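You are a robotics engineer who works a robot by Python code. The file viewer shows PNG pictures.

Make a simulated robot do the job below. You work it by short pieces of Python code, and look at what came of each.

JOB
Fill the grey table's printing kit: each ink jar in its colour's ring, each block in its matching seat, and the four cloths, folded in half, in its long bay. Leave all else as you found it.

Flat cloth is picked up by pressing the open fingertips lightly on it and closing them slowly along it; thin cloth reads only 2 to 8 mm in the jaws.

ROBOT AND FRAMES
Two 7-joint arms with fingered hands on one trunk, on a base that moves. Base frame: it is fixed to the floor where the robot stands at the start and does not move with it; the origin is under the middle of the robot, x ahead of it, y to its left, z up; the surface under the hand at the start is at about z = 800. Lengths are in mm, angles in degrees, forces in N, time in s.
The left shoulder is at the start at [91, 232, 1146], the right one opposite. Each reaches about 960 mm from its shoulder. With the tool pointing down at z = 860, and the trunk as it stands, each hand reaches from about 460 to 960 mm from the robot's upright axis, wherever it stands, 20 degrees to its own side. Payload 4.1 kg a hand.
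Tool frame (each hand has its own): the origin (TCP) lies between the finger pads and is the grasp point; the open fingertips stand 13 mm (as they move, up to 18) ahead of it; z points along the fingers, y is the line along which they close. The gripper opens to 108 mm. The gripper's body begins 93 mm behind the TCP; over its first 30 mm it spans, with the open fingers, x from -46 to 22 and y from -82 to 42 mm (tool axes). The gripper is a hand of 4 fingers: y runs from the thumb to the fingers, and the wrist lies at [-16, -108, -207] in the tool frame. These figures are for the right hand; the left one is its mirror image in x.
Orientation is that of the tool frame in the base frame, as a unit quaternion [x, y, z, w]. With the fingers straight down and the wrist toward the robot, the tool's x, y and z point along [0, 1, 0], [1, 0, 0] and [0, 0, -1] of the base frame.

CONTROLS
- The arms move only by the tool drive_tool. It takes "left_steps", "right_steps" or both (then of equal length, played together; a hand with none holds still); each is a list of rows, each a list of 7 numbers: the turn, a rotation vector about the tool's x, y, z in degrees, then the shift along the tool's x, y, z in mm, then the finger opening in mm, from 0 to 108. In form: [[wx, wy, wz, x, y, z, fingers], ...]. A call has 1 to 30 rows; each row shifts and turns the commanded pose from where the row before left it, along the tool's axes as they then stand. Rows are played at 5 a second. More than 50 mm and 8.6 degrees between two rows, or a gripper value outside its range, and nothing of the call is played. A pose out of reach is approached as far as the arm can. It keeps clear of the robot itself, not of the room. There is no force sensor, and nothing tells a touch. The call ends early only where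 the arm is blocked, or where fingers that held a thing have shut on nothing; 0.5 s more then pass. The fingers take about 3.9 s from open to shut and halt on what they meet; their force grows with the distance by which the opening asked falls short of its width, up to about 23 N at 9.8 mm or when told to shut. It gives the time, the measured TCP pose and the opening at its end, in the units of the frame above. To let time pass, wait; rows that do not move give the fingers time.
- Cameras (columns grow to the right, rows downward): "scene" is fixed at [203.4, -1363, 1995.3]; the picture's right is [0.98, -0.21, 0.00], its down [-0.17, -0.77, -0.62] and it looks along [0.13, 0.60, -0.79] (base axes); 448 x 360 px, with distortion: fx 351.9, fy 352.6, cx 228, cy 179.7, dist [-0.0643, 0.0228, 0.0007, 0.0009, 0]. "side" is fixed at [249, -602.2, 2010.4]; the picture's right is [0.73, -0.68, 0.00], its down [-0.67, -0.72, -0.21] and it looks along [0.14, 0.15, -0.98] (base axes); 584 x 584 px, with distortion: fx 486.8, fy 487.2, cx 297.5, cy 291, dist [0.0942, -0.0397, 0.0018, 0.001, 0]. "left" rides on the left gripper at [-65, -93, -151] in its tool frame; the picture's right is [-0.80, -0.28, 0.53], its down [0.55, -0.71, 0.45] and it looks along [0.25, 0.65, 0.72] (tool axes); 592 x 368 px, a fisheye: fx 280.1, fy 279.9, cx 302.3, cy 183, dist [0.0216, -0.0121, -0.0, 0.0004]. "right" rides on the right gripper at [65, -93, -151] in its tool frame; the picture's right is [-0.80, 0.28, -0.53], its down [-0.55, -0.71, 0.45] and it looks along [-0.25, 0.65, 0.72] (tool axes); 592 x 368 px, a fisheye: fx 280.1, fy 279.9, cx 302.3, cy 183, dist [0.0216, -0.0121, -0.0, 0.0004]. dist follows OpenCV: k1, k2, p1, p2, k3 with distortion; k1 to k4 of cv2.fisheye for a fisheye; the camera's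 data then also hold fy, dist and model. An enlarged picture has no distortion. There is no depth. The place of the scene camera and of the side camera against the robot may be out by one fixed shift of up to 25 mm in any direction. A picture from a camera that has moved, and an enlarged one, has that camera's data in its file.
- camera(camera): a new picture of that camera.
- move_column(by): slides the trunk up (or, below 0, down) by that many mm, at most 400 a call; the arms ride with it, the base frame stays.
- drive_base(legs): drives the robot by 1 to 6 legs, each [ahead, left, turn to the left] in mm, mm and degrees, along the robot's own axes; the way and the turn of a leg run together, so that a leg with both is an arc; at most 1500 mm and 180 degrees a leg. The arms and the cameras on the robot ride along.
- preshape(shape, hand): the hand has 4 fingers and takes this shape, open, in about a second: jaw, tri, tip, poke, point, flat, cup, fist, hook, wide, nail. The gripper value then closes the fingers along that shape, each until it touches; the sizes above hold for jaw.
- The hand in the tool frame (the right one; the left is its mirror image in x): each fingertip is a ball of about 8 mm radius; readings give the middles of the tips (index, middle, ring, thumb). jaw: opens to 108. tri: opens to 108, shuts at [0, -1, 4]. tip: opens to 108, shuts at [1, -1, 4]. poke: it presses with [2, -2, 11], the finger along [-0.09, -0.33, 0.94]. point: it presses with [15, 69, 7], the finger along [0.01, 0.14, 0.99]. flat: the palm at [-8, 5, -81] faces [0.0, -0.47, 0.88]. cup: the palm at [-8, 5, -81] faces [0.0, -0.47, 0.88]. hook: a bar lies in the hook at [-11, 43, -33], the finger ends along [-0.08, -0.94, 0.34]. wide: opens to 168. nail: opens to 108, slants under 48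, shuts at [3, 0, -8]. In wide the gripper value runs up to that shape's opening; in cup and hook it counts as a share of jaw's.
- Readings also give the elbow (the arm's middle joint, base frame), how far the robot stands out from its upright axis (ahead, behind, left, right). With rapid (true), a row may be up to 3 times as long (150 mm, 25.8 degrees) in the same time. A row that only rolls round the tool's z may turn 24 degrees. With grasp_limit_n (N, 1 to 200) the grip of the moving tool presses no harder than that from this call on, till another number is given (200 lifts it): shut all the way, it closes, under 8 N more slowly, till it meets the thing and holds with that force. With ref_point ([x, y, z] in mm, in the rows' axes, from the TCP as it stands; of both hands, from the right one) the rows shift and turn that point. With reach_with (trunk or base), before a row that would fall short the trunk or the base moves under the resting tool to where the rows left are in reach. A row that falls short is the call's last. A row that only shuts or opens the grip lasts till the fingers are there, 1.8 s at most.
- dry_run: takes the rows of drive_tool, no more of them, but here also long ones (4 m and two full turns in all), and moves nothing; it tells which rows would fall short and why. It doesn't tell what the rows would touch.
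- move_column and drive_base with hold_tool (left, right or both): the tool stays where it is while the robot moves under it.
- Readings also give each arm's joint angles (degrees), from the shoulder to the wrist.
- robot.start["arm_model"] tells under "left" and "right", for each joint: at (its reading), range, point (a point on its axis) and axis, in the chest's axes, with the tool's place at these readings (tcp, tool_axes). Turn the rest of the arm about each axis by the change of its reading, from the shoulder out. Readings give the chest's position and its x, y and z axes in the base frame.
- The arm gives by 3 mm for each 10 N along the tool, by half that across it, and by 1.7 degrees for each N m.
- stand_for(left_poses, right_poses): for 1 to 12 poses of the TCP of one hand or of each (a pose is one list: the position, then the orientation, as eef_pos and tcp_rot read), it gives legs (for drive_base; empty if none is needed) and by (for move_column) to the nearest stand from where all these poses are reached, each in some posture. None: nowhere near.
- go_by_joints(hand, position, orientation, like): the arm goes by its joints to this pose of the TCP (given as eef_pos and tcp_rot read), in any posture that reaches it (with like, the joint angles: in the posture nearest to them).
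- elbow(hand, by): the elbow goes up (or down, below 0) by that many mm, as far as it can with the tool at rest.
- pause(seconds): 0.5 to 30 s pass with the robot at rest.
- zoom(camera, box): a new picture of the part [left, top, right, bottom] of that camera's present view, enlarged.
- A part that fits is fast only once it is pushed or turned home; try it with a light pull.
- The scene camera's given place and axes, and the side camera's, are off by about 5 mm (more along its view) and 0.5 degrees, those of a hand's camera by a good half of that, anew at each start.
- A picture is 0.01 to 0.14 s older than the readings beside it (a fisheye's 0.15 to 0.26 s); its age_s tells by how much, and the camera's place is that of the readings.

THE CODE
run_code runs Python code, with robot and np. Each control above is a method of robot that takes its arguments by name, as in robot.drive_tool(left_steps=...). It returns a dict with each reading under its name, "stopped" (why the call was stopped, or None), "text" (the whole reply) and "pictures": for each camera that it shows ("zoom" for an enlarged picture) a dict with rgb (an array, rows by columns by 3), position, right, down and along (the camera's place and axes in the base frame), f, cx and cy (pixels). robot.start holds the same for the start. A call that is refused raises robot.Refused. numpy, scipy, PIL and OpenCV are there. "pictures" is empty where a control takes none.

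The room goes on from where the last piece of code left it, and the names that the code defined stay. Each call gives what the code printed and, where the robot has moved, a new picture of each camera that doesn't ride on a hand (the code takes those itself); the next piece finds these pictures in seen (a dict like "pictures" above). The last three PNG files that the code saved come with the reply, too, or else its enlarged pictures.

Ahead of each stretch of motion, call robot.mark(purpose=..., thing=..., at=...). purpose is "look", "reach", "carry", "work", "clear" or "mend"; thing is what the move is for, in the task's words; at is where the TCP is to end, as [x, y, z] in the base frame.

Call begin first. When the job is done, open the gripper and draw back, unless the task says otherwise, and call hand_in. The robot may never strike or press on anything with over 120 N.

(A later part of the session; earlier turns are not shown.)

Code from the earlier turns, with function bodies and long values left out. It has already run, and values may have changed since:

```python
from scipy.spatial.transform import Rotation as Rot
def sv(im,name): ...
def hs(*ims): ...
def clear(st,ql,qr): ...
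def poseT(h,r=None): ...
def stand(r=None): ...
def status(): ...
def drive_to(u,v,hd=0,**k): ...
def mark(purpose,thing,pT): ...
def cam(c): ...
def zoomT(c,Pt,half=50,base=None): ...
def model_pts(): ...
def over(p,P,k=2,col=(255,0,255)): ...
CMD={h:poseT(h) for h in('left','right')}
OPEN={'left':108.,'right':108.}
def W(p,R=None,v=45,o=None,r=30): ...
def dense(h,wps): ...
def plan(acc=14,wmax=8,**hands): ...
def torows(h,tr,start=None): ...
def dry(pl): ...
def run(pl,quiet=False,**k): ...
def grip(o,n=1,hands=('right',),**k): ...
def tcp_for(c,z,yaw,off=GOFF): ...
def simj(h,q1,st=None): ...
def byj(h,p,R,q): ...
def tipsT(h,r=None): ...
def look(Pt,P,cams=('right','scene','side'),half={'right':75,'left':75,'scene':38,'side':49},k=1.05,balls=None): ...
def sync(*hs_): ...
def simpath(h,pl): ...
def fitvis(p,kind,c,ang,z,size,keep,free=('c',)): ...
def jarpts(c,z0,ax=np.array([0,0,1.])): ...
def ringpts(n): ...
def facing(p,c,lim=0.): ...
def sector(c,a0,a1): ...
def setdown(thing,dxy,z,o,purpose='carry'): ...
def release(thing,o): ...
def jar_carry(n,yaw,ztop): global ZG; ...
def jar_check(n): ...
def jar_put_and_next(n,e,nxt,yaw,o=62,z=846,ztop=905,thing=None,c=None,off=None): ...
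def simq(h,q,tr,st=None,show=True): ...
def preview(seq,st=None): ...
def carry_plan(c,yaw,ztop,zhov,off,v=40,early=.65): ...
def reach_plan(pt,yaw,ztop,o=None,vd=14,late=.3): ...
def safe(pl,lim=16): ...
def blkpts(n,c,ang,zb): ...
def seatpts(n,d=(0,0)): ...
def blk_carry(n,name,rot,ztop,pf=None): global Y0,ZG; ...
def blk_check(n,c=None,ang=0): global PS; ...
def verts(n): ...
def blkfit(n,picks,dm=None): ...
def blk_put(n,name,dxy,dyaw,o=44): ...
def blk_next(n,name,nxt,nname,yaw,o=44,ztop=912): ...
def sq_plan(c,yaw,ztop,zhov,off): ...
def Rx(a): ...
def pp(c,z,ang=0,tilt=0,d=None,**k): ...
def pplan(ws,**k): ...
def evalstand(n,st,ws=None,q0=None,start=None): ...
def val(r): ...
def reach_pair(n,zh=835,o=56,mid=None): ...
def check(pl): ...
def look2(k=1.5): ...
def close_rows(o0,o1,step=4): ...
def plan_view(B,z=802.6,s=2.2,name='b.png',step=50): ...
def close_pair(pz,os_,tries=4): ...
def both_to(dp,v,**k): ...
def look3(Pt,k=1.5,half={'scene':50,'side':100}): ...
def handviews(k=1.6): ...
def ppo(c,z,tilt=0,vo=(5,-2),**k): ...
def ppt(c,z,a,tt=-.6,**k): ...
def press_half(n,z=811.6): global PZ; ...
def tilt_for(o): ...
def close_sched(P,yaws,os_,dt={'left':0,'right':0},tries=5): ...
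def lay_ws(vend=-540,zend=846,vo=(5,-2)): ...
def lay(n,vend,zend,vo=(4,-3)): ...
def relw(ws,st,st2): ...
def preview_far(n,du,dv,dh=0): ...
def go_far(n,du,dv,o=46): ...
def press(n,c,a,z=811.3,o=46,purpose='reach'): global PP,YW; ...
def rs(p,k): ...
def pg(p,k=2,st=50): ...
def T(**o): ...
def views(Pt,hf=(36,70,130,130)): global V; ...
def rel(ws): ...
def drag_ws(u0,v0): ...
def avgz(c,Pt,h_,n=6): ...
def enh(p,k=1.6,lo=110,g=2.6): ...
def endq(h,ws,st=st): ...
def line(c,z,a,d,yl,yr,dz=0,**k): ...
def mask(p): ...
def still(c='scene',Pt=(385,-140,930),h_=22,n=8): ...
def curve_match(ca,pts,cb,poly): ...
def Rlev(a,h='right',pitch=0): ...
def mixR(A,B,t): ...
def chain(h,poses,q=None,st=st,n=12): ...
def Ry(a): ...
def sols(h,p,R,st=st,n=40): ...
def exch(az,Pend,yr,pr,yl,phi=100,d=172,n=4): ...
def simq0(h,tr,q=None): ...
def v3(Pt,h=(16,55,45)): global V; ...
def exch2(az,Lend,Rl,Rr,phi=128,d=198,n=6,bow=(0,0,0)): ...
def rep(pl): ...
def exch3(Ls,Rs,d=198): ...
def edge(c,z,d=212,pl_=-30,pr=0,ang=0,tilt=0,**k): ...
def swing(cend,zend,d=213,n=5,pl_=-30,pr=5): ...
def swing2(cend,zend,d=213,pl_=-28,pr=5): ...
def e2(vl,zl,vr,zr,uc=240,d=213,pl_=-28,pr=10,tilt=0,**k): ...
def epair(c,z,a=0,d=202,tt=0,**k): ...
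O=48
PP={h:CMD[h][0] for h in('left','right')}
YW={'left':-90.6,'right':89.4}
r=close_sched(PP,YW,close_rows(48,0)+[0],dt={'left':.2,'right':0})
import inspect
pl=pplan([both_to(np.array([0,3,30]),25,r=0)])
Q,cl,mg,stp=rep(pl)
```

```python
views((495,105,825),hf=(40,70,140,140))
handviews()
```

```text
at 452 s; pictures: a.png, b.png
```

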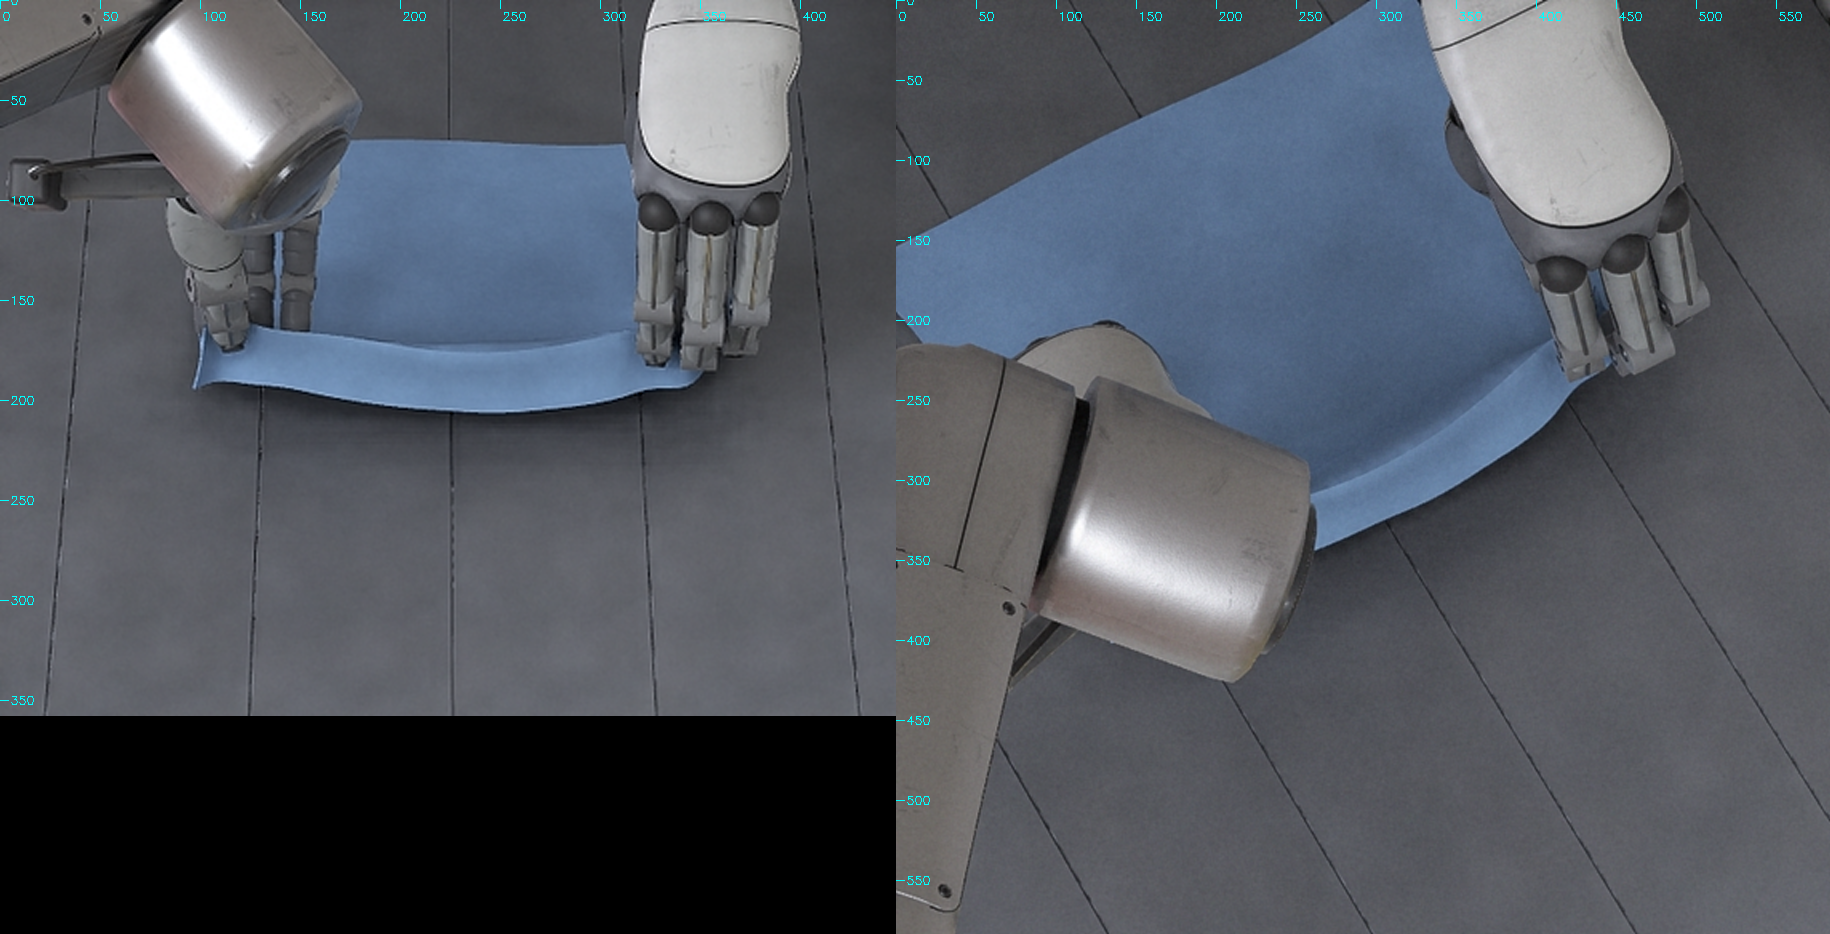

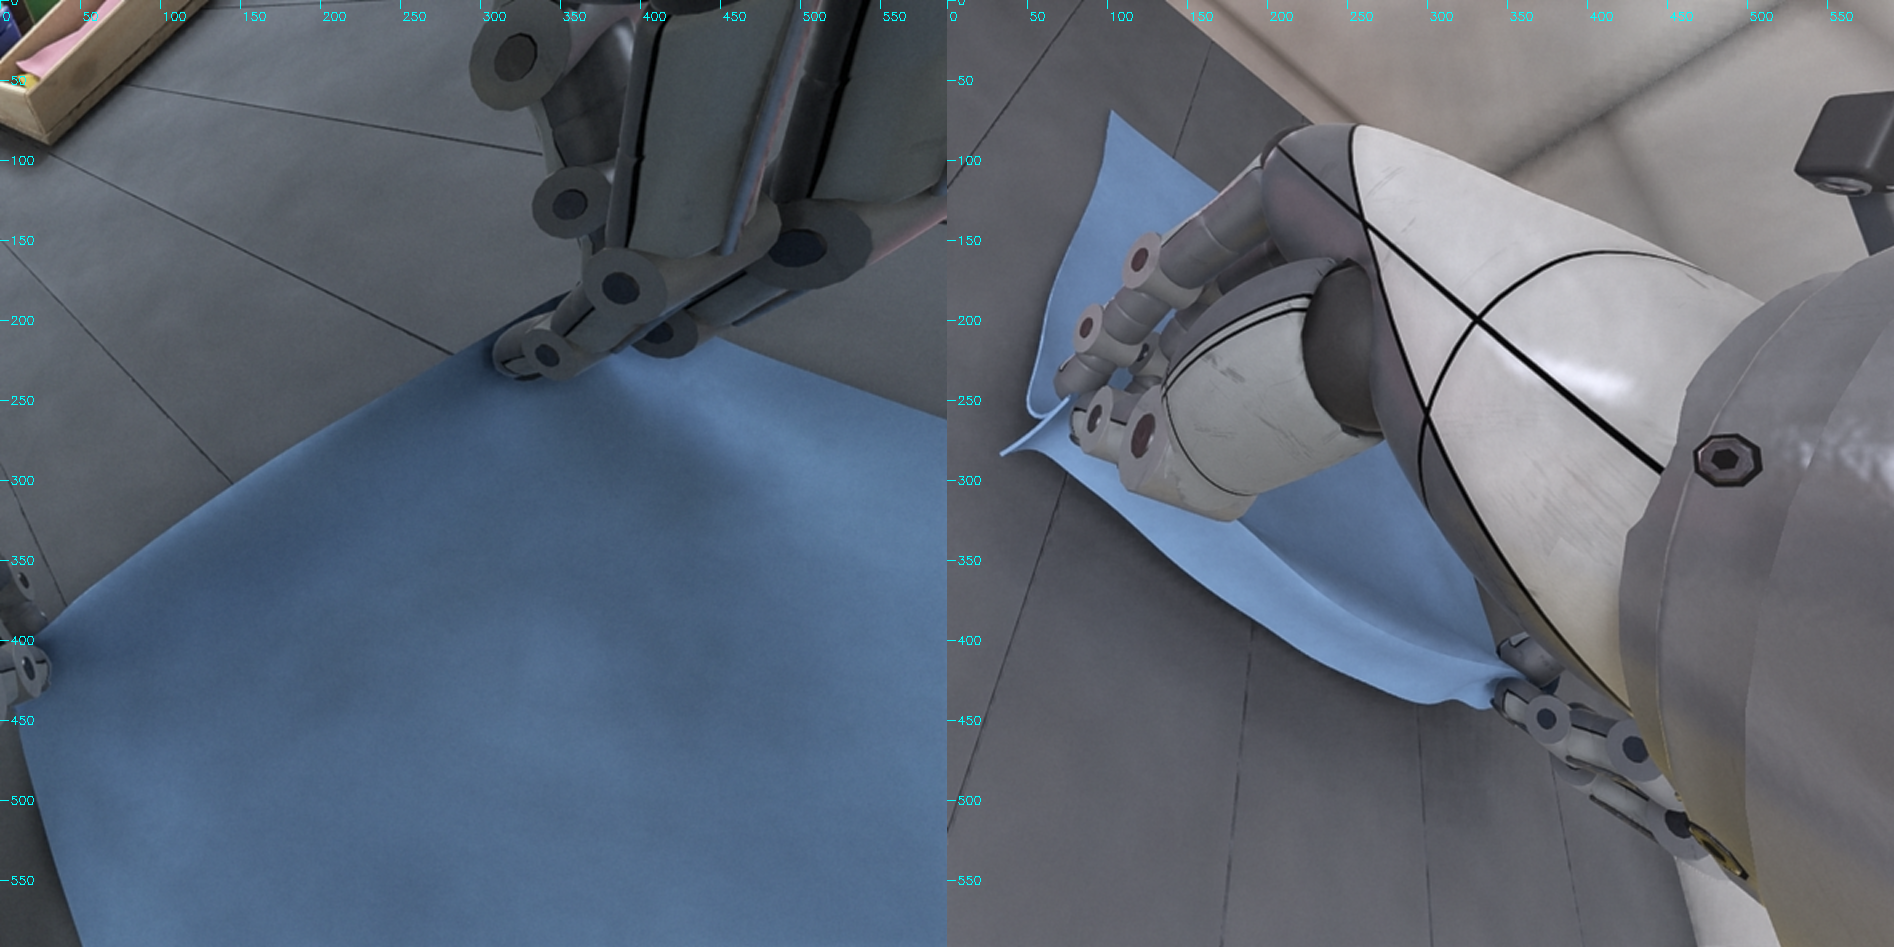

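```python
a=zoomT('right',(385,107,835),36);b=zoomT('scene',(392,107,835),14);c=zoomT('scene',(598,107,835),14);d=zoomT('right',(595,107,835),30)
sv(hs(pg(a,1.5),pg(b,2)),'a.png');sv(hs(pg(d,1.5),pg(c,2)),'b.png');status();print(tipsT('left'),tipsT('right'))
```

```text
t 451.3 stand [-202.     6.8  -18.7 1310.6]
  left [594.5 106.8 841.1] yaw -90.6 z [-0.1 -2. ] open 6.8 q [ 54.  46. -60.  50. 116. -59. -76.] elb [ 304.  308. 1186.]
  right [396.  107.4 841.7] yaw 89.3 z [0.  2.2] open 1.9 q [ 70.  -5. -81.  55.  99. -45. -48.] elb [ 161. -219. 1168.]
[[586.9  95.4 838.6]
 [605.   98.5 838.8]
 [622.2 100.1 839.5]
 [592.6 110.8 839.9]] [[387.4 117.1 838. ]
 [405.8 114.7 839.7]
 [422.7 111.2 840.8]
 [393.7 104.1 840.8]]
at 452 s; pictures: a.png, b.png
```

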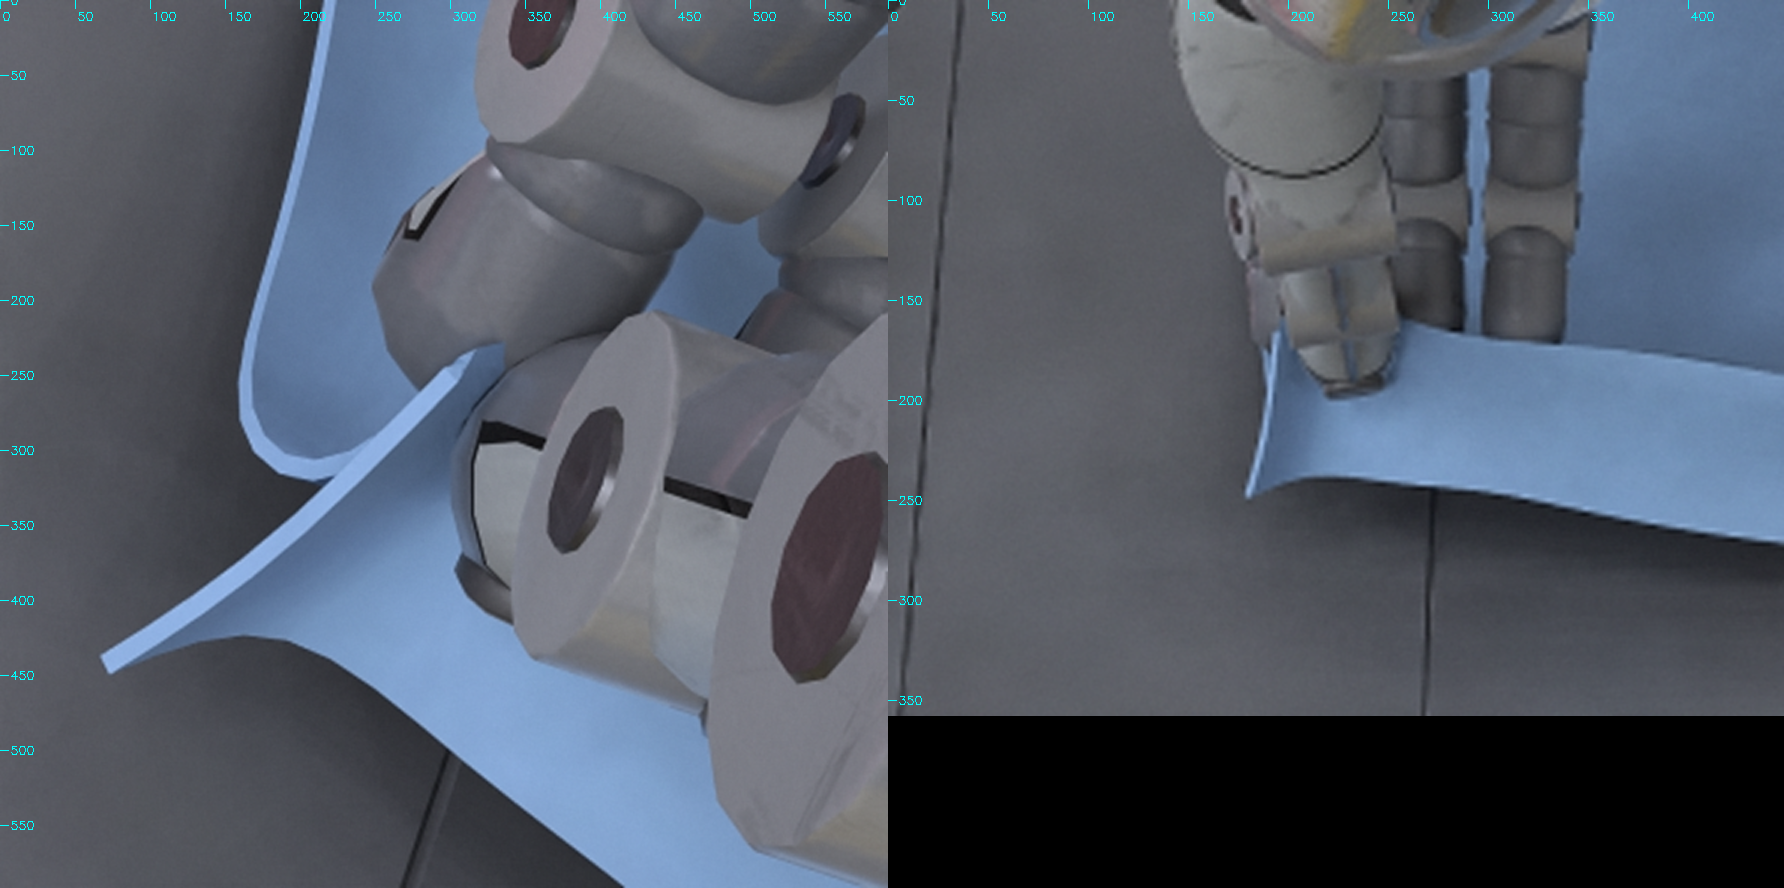

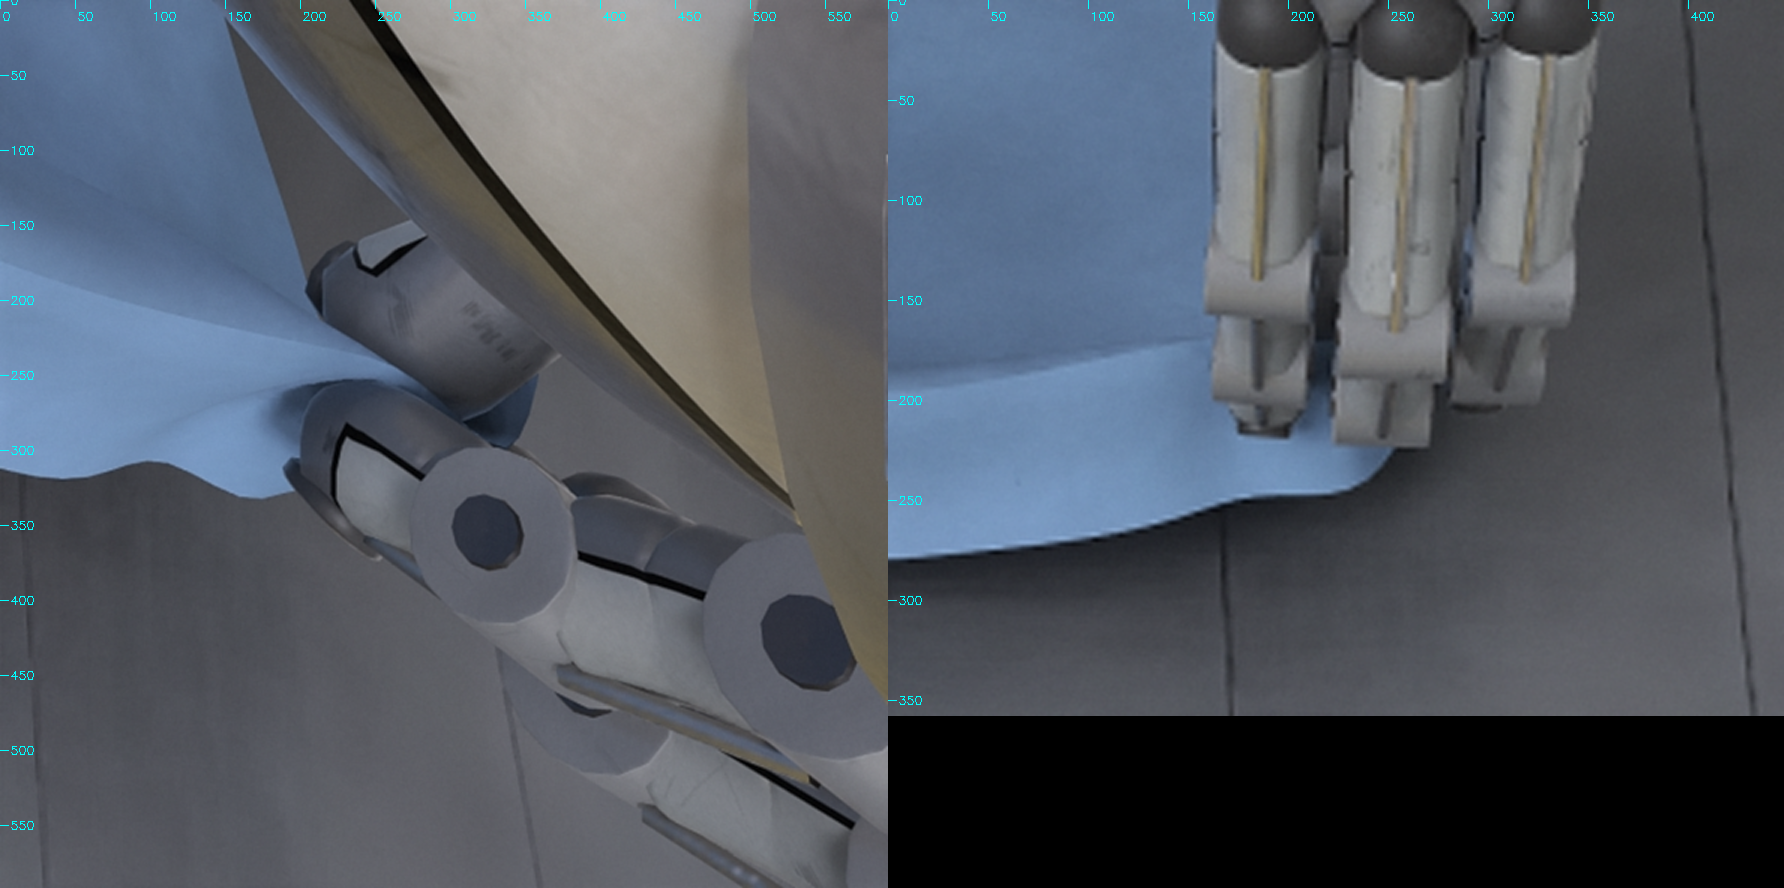

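```python
pl=pplan([epair((488,124),900,d=199,v=60),epair((440,128),1050,d=199,v=80,r=0)])
Q,cl,mg,stp=rep(pl);print(stp)
assert cl.min()>60 and mg>2.5 and stp<16
run(pl)
views((440,128,950),hf=(60,100,100,100))
```

```text
n 8 step [ 2.  6.  1. 10.  1.  1.  6.] min [ 54.  46. -64.  49. 115. -60. -76.] max [ 63.  71. -60.  89. 117. -57. -50.] err 0.1 end [ 63.  71. -63.  89. 117. -59. -50.]
  n 8 step [4. 4. 1. 9. 1. 1. 8.] min [ 70.  -7. -82.  53.  96. -48. -49.] max [ 89.   8. -79.  88. 100. -45. -16.] err 0.1 end [ 89.   8. -79.  88.  96. -48. -16.]
  clear [ 98 186  92] margin [47, 16]
9.642235526070834
  left err [-0.8  0.2  0.6] [-0.1 -0.  -0.1]
  right err [-0.9 -0.6  0.6] [ 0.  -0.1 -0.1]
t 455.1 stand [-202.     6.8  -18.7 1309.9]
  left [ 538.7  128.2 1050.6] yaw -90.1 z [ 0.  -0.1] open 5.7 q [ 63.  73. -63.  91. 117. -58. -49.] elb [ 271.  429. 1318.]
  right [ 339.6  127.4 1050.6] yaw 89.9 z [0.1 0. ] open 0.0 q [ 90.   9. -80.  90.  96. -47. -14.] elb [ 194. -285. 1312.]
at 455 s; pictures: scene, side, a.png, b.png
```

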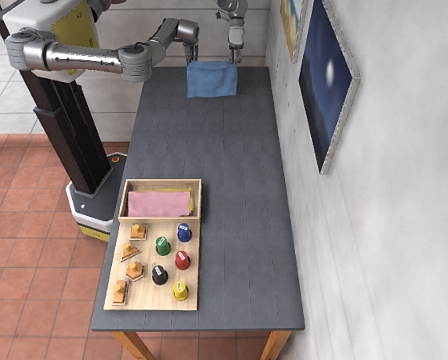

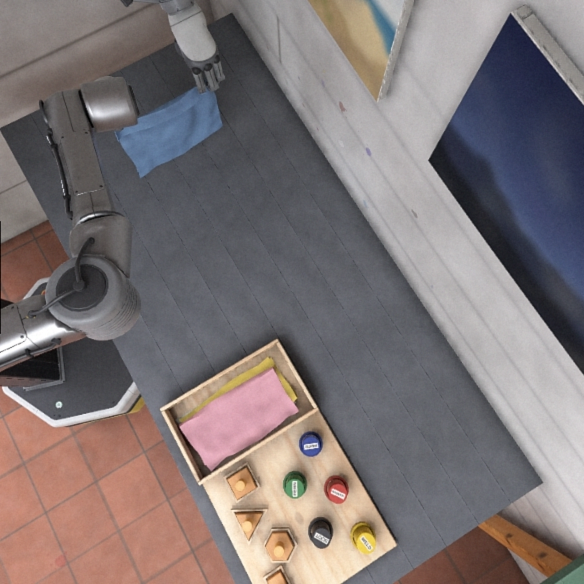

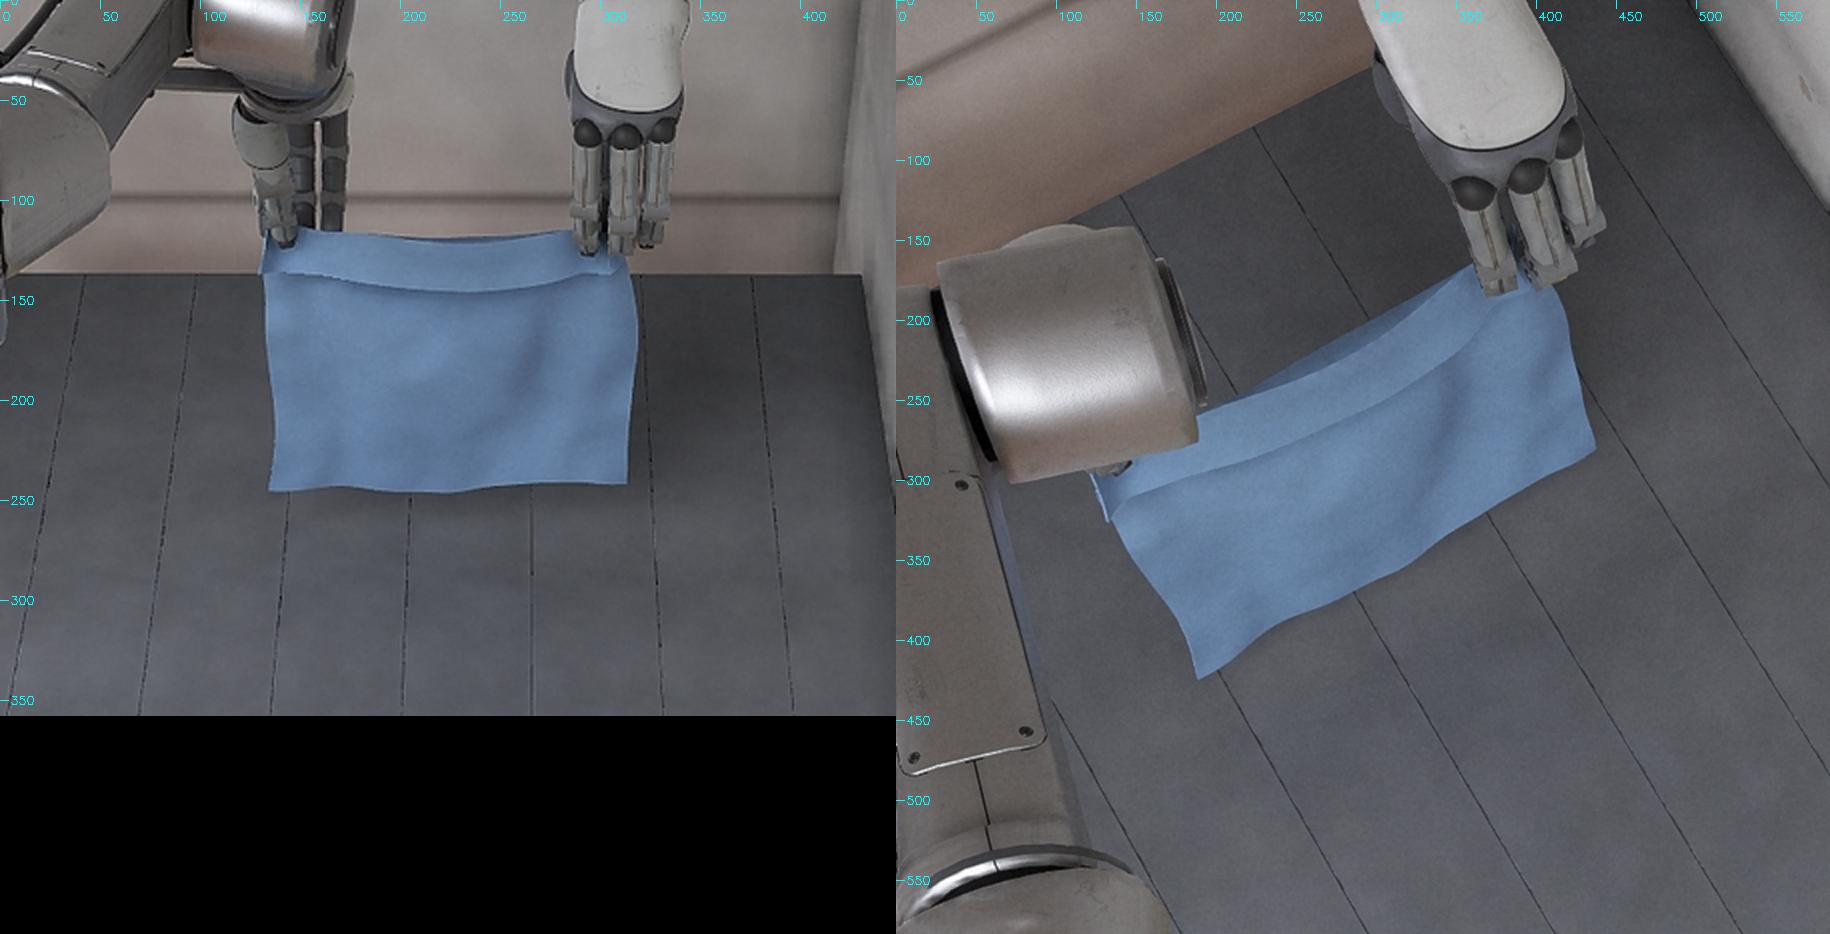

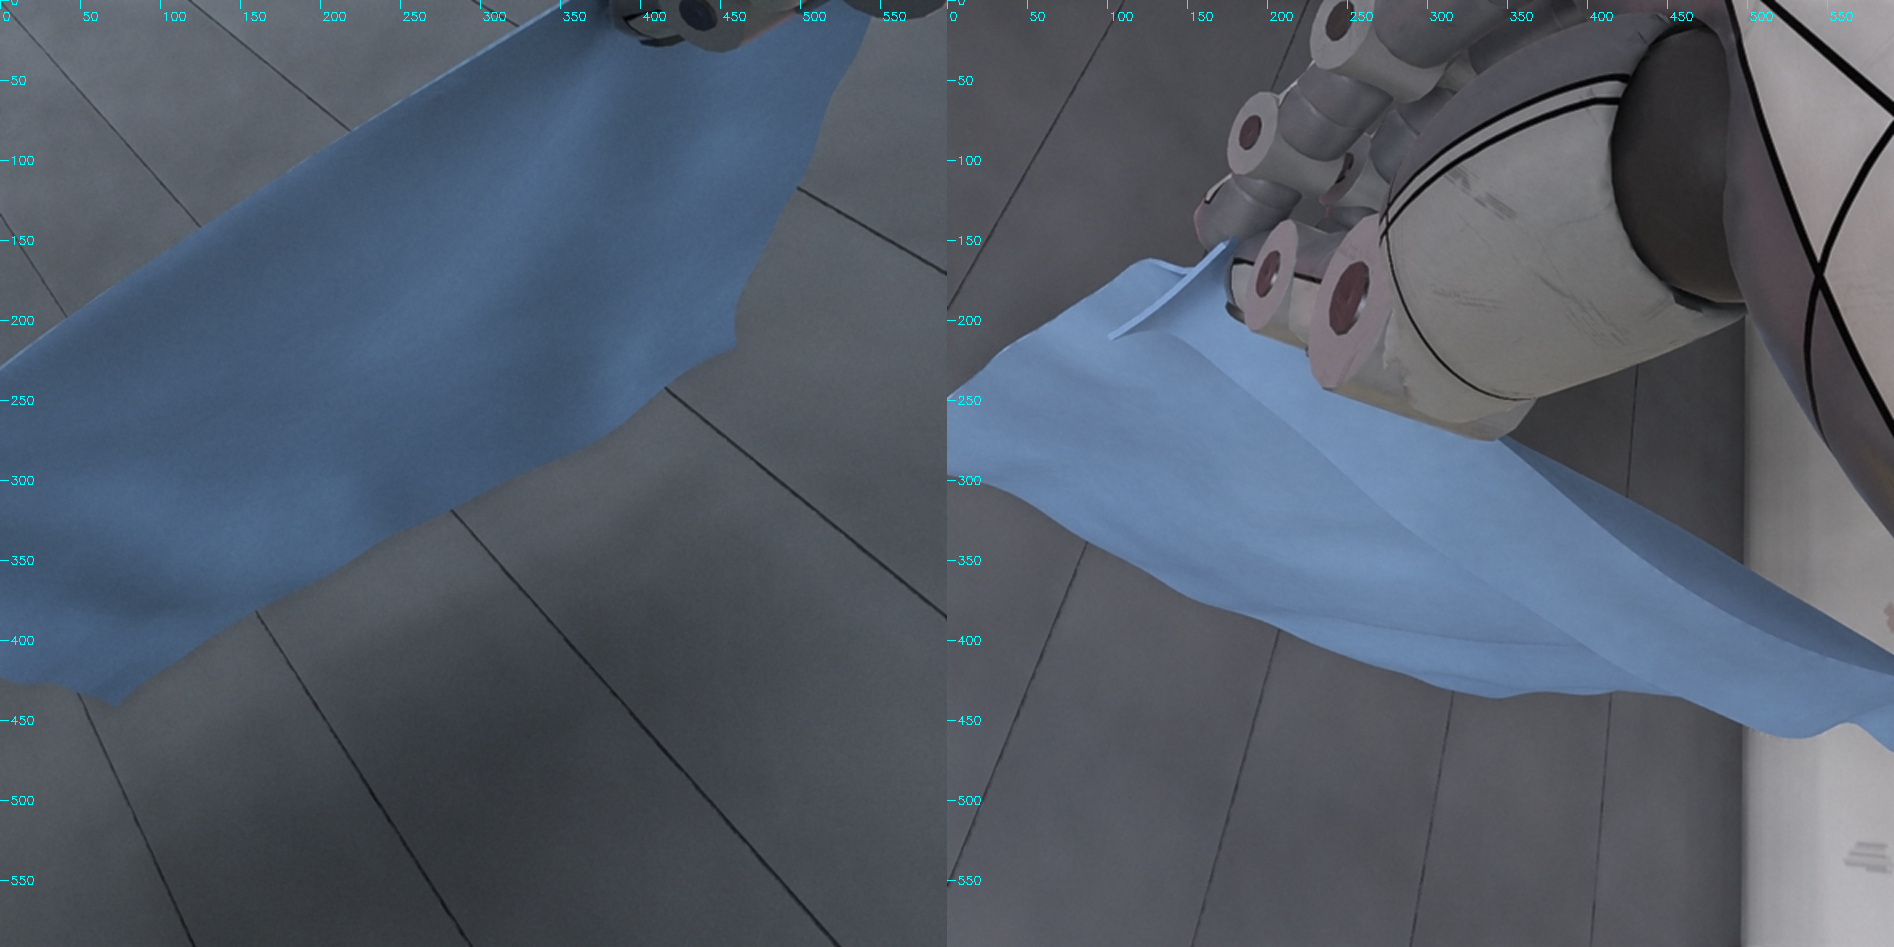

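```python
print('near bottom',T(scene=(135,245.5),side=(188,424),left=(72,441)))
print('far bottom',T(scene=(313.5,242),side=(437,281),left=(459,215)))
print('near flap',T(scene=(129.5,137),side=(132,326),right=(101,210)))
print(tipsT('left'),tipsT('right'))
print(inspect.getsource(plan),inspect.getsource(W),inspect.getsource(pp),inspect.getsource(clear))
```

```text
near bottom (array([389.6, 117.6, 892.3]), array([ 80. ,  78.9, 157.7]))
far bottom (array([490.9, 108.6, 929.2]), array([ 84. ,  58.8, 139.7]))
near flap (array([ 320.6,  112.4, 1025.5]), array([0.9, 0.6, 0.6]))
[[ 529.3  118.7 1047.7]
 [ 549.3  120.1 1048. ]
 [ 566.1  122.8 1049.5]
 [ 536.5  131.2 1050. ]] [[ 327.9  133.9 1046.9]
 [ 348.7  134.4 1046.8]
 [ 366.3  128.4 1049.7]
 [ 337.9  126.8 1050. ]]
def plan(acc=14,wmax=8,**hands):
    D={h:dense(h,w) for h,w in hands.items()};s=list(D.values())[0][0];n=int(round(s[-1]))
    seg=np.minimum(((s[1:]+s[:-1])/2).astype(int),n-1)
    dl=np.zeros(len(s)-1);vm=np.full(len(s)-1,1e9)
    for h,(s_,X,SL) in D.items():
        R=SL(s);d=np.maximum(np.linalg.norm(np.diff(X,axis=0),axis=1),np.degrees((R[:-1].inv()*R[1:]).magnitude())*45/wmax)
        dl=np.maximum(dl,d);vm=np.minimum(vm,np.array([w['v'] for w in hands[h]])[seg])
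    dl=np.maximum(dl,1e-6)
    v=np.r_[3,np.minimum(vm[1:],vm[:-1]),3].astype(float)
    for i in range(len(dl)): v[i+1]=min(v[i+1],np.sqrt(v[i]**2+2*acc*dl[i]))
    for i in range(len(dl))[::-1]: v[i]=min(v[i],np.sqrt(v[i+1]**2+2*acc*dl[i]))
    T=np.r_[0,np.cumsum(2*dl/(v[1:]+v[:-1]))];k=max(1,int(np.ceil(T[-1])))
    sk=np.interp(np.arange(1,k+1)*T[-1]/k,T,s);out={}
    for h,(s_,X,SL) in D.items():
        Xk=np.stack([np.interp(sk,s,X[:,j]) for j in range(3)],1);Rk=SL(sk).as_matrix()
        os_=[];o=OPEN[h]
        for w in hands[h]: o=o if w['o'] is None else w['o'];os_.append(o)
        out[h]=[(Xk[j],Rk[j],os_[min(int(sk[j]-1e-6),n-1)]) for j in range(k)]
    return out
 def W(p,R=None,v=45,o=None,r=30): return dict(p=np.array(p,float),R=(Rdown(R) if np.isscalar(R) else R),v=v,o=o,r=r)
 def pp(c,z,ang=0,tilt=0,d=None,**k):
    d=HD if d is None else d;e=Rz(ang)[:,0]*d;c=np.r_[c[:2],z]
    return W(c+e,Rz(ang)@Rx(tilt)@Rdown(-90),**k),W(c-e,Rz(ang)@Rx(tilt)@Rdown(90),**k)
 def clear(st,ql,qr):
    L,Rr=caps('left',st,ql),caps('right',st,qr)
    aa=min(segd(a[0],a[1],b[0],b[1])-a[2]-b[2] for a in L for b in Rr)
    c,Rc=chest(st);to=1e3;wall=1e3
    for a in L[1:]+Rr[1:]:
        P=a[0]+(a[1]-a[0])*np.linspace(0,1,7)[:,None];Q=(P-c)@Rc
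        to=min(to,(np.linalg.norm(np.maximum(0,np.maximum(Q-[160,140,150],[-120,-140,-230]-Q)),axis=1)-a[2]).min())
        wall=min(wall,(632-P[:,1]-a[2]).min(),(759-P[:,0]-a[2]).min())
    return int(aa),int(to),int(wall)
at 455 s; pictures: none, as the robot has not moved
```

```python
print('near bottom',T(scene=(135,245.5),side=(188,424)))
print('far bottom',T(scene=(313.5,242),side=(437,281)))
print('near bottom',T(scene=(135,245.5),side=(188,424),left=(459,215)))
print('far bottom',T(scene=(313.5,242),side=(437,281),left=(72,441)))
```

```text
near bottom (array([310.8, 129.3, 841.3]), array([1.2, 1.2]))
far bottom (array([560.1, 139.4, 839.6]), array([0.8, 0.8]))
near bottom (array([310.6, 128.4, 842.6]), array([1.6, 0.9, 0.7]))
far bottom (array([559.6, 140.9, 837.7]), array([1.5, 0.6, 1.4]))
at 455 s; pictures: none, as the robot has not moved
```

```python
def foldpath(sh=np.zeros(2),uc=249):
    P=lambda v,z,**k: epair((uc+sh[0],v+sh[1]),z,d=199,**k)
    c0=(CMD['left'][0]+CMD['right'][0])/2
    return [epair((c0[0]-90,c0[1]-150),1085,d=199,v=40),P(-470,1085,v=40),P(-566,1075,v=30),P(-560,1040,v=20),P(-470,960,v=20),P(-440,900,v=20),P(-470,870,v=20),P(-515,860,v=20,r=0)]
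import io,contextlib
for st in [(-206,-241),(-206,-300),(-206,-360),(-230,-300),(-230,-241),(-206,-200)]:
    sh=np.array(stand()[:2])-st
    print(st)
    try:
        pl=pplan(foldpath(sh));Q,cl,mg,stp=rep(pl);print(cl,mg,stp)
    except Exception as e: print('ERR',e)
```

```text
(-206, -241)
ERR foldpath.<locals>.<lambda>() got multiple values for argument 'v'
(-206, -300)
ERR foldpath.<locals>.<lambda>() got multiple values for argument 'v'
(-206, -360)
ERR foldpath.<locals>.<lambda>() got multiple values for argument 'v'
(-230, -300)
ERR foldpath.<locals>.<lambda>() got multiple values for argument 'v'
(-230, -241)
ERR foldpath.<locals>.<lambda>() got multiple values for argument 'v'
(-206, -200)
ERR foldpath.<locals>.<lambda>() got multiple values for argument 'v'
at 455 s; pictures: none, as the robot has not moved
```

```python
def foldpath(sh=np.zeros(2),uc=249):
    P=lambda y,z,**k: epair((uc+sh[0],y+sh[1]),z,d=199,**k)
    c0=(CMD['left'][0]+CMD['right'][0])/2
    return [epair((c0[0]-90,c0[1]-150),1085,d=199,v=40),P(-470,1085,v=40),P(-566,1075,v=30),P(-560,1040,v=20),P(-470,960,v=20),P(-440,900,v=20),P(-470,870,v=20),P(-515,860,v=20,r=0)]
for st in [(-206,-241),(-206,-300),(-206,-360),(-230,-300),(-230,-241),(-206,-200)]:
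    sh=np.array(stand()[:2])-st
    print(st)
    try:
        pl=pplan(foldpath(sh));Q,cl,mg,stp=rep(pl);print(cl,mg,stp)
    except Exception as e: print('ERR',e)
```

```text
(-206, -241)
  n 30 step [2. 5. 2. 5. 5. 2. 7.] min [ 63.  26. -86.  88.  59. -58. -49.] max [ 82.  73. -63. 113. 117. -36.  16.] err 0.1 end [ 64.  26. -86.  88.  61. -36.  11.]
  n 30 step [2. 6. 2. 7. 5. 2. 7.] min [ 59.   9. -93.  90.  77. -51. -52.] max [ 90.  78. -76. 139. 118. -35.  -8.] err 0.2 end [ 59.  60. -93. 123.  89. -35. -46.]
  clear [ 98 188 139] margin [31, 5]
[ 98 188 139] 5 7.492273468171689
(-206, -300)
  n 29 step [2. 4. 2. 5. 5. 2. 8.] min [ 59.  34. -85.  91.  58. -58. -49.] max [ 79.  73. -63. 118. 117. -36.  16.] err 0.1 end [ 60.  34. -85.  97.  58. -36.  11.]
  n 29 step [2. 6. 2. 7. 5. 2. 7.] min [ 60.   9. -96.  90.  67. -47. -39.] max [ 90.  72. -79. 141. 109. -33.  -8.] err 0.2 end [ 61.  54. -96. 125.  76. -33. -31.]
  clear [ 98 163 139] margin [26, 3]
[ 98 163 139] 3 7.682227510939137
(-206, -360)
  n 28 step [2. 4. 2. 5. 6. 2. 9.] min [ 56.  42. -84.  91.  57. -58. -49.] max [ 76.  73. -63. 123. 117. -35.  16.] err 0.1 end [ 57.  42. -84. 104.  57. -36.   9.]
  n 28 step [2. 6. 2. 7. 5. 2. 7.] min [ 61.   9. -98.  90.  59. -47. -24.] max [ 90.  65. -80. 142.  99. -34.  -3.] err 0.2 end [ 61.  47. -98. 126.  65. -34. -17.]
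  clear [ 98 144 139] margin [21, 2]
[ 98 144 139] 2 8.734721841475901
(-230, -300)
  n 29 step [2. 4. 2. 5. 5. 2. 7.] min [ 61.  34. -85.  91.  64. -58. -49.] max [ 80.  73. -63. 114. 117. -35.  11.] err 0.1 end [ 62.  34. -85.  93.  64. -35.   5.]
  n 29 step [2. 6. 2. 7. 4. 2. 6.] min [ 62.   9. -95.  90.  72. -48. -40.] max [ 90.  69. -78. 137. 111. -34.  -8.] err 0.2 end [ 62.  52. -95. 121.  82. -34. -35.]
  clear [ 98 186 139] margin [30, 7]
[ 98 186 139] 7 7.307504692344583
(-230, -241)
  n 30 step [2. 5. 2. 5. 4. 2. 7.] min [ 63.  25. -85.  84.  65. -58. -49.] max [ 82.  73. -63. 111. 117. -35.  11.] err 0.1 end [ 65.  25. -85.  84.  67. -35.   5.]
  n 30 step [2. 6. 2. 7. 4. 2. 6.] min [ 60.   9. -91.  90.  82. -53. -52.] max [ 90.  75. -75. 135. 119. -37.  -8.] err 0.2 end [ 60.  58. -91. 119.  93. -37. -49.]
  clear [ 98 208 139] margin [33, 9]
[ 98 208 139] 9 7.418729639232325
(-206, -200)
  n 31 step [2. 5. 2. 6. 5. 2. 7.] min [ 63.  20. -87.  81.  61. -58. -49.] max [ 84.  73. -63. 112. 117. -35.  16.] err 0.2 end [ 66.  20. -87.  81.  64. -35.  10.]
  n 31 step [2. 6. 2. 7. 5. 2. 7.] min [ 58.   9. -90.  90.  86. -55. -60.] max [ 90.  81. -75. 137. 123. -37.  -8.] err 0.2 end [ 58.  64. -89. 120.  98. -38. -57.]
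  clear [ 98 207 139] margin [32, 7]
[ 98 207 139] 7 7.475734389461522
at 455 s; pictures: none, as the robot has not moved
```

```python
mark('carry','blue cloth',(249,-560,1075))
r=drive_to(-222,-250,stand()[2]);print(r['stopped']);sync();status()
c0=(CMD['left'][0]+CMD['right'][0])/2
views((c0[0],c0[1],950),hf=(60,100,100,100))
```

```text
leg [  63.2 -249.7] 0.0
t 457.8 stand [-216.1 -245.9  -18.6 1309.9]
  left [ 519.  -122.8 1050.2] yaw -89.9 z [ 0.  -0.1] open 4.6 q [ 63.  73. -63.  91. 116. -58. -49.] elb [ 250.  178. 1317.]
  right [ 320.1 -123.5 1050. ] yaw 90.1 z [0.2 0. ] open 0.0 q [ 90.   9. -80.  90.  96. -46. -14.] elb [ 177. -536. 1312.]
None
t 457.8 stand [-216.1 -245.9  -18.6 1309.9]
  left [ 519.  -122.8 1050.2] yaw -89.9 z [ 0.  -0.1] open 4.6 q [ 63.  73. -63.  91. 116. -58. -49.] elb [ 250.  178. 1317.]
  right [ 320.1 -123.5 1050. ] yaw 90.1 z [0.2 0. ] open 0.0 q [ 90.   9. -80.  90.  96. -46. -14.] elb [ 177. -536. 1312.]
at 458 s; pictures: scene, side, a.png, b.png
```

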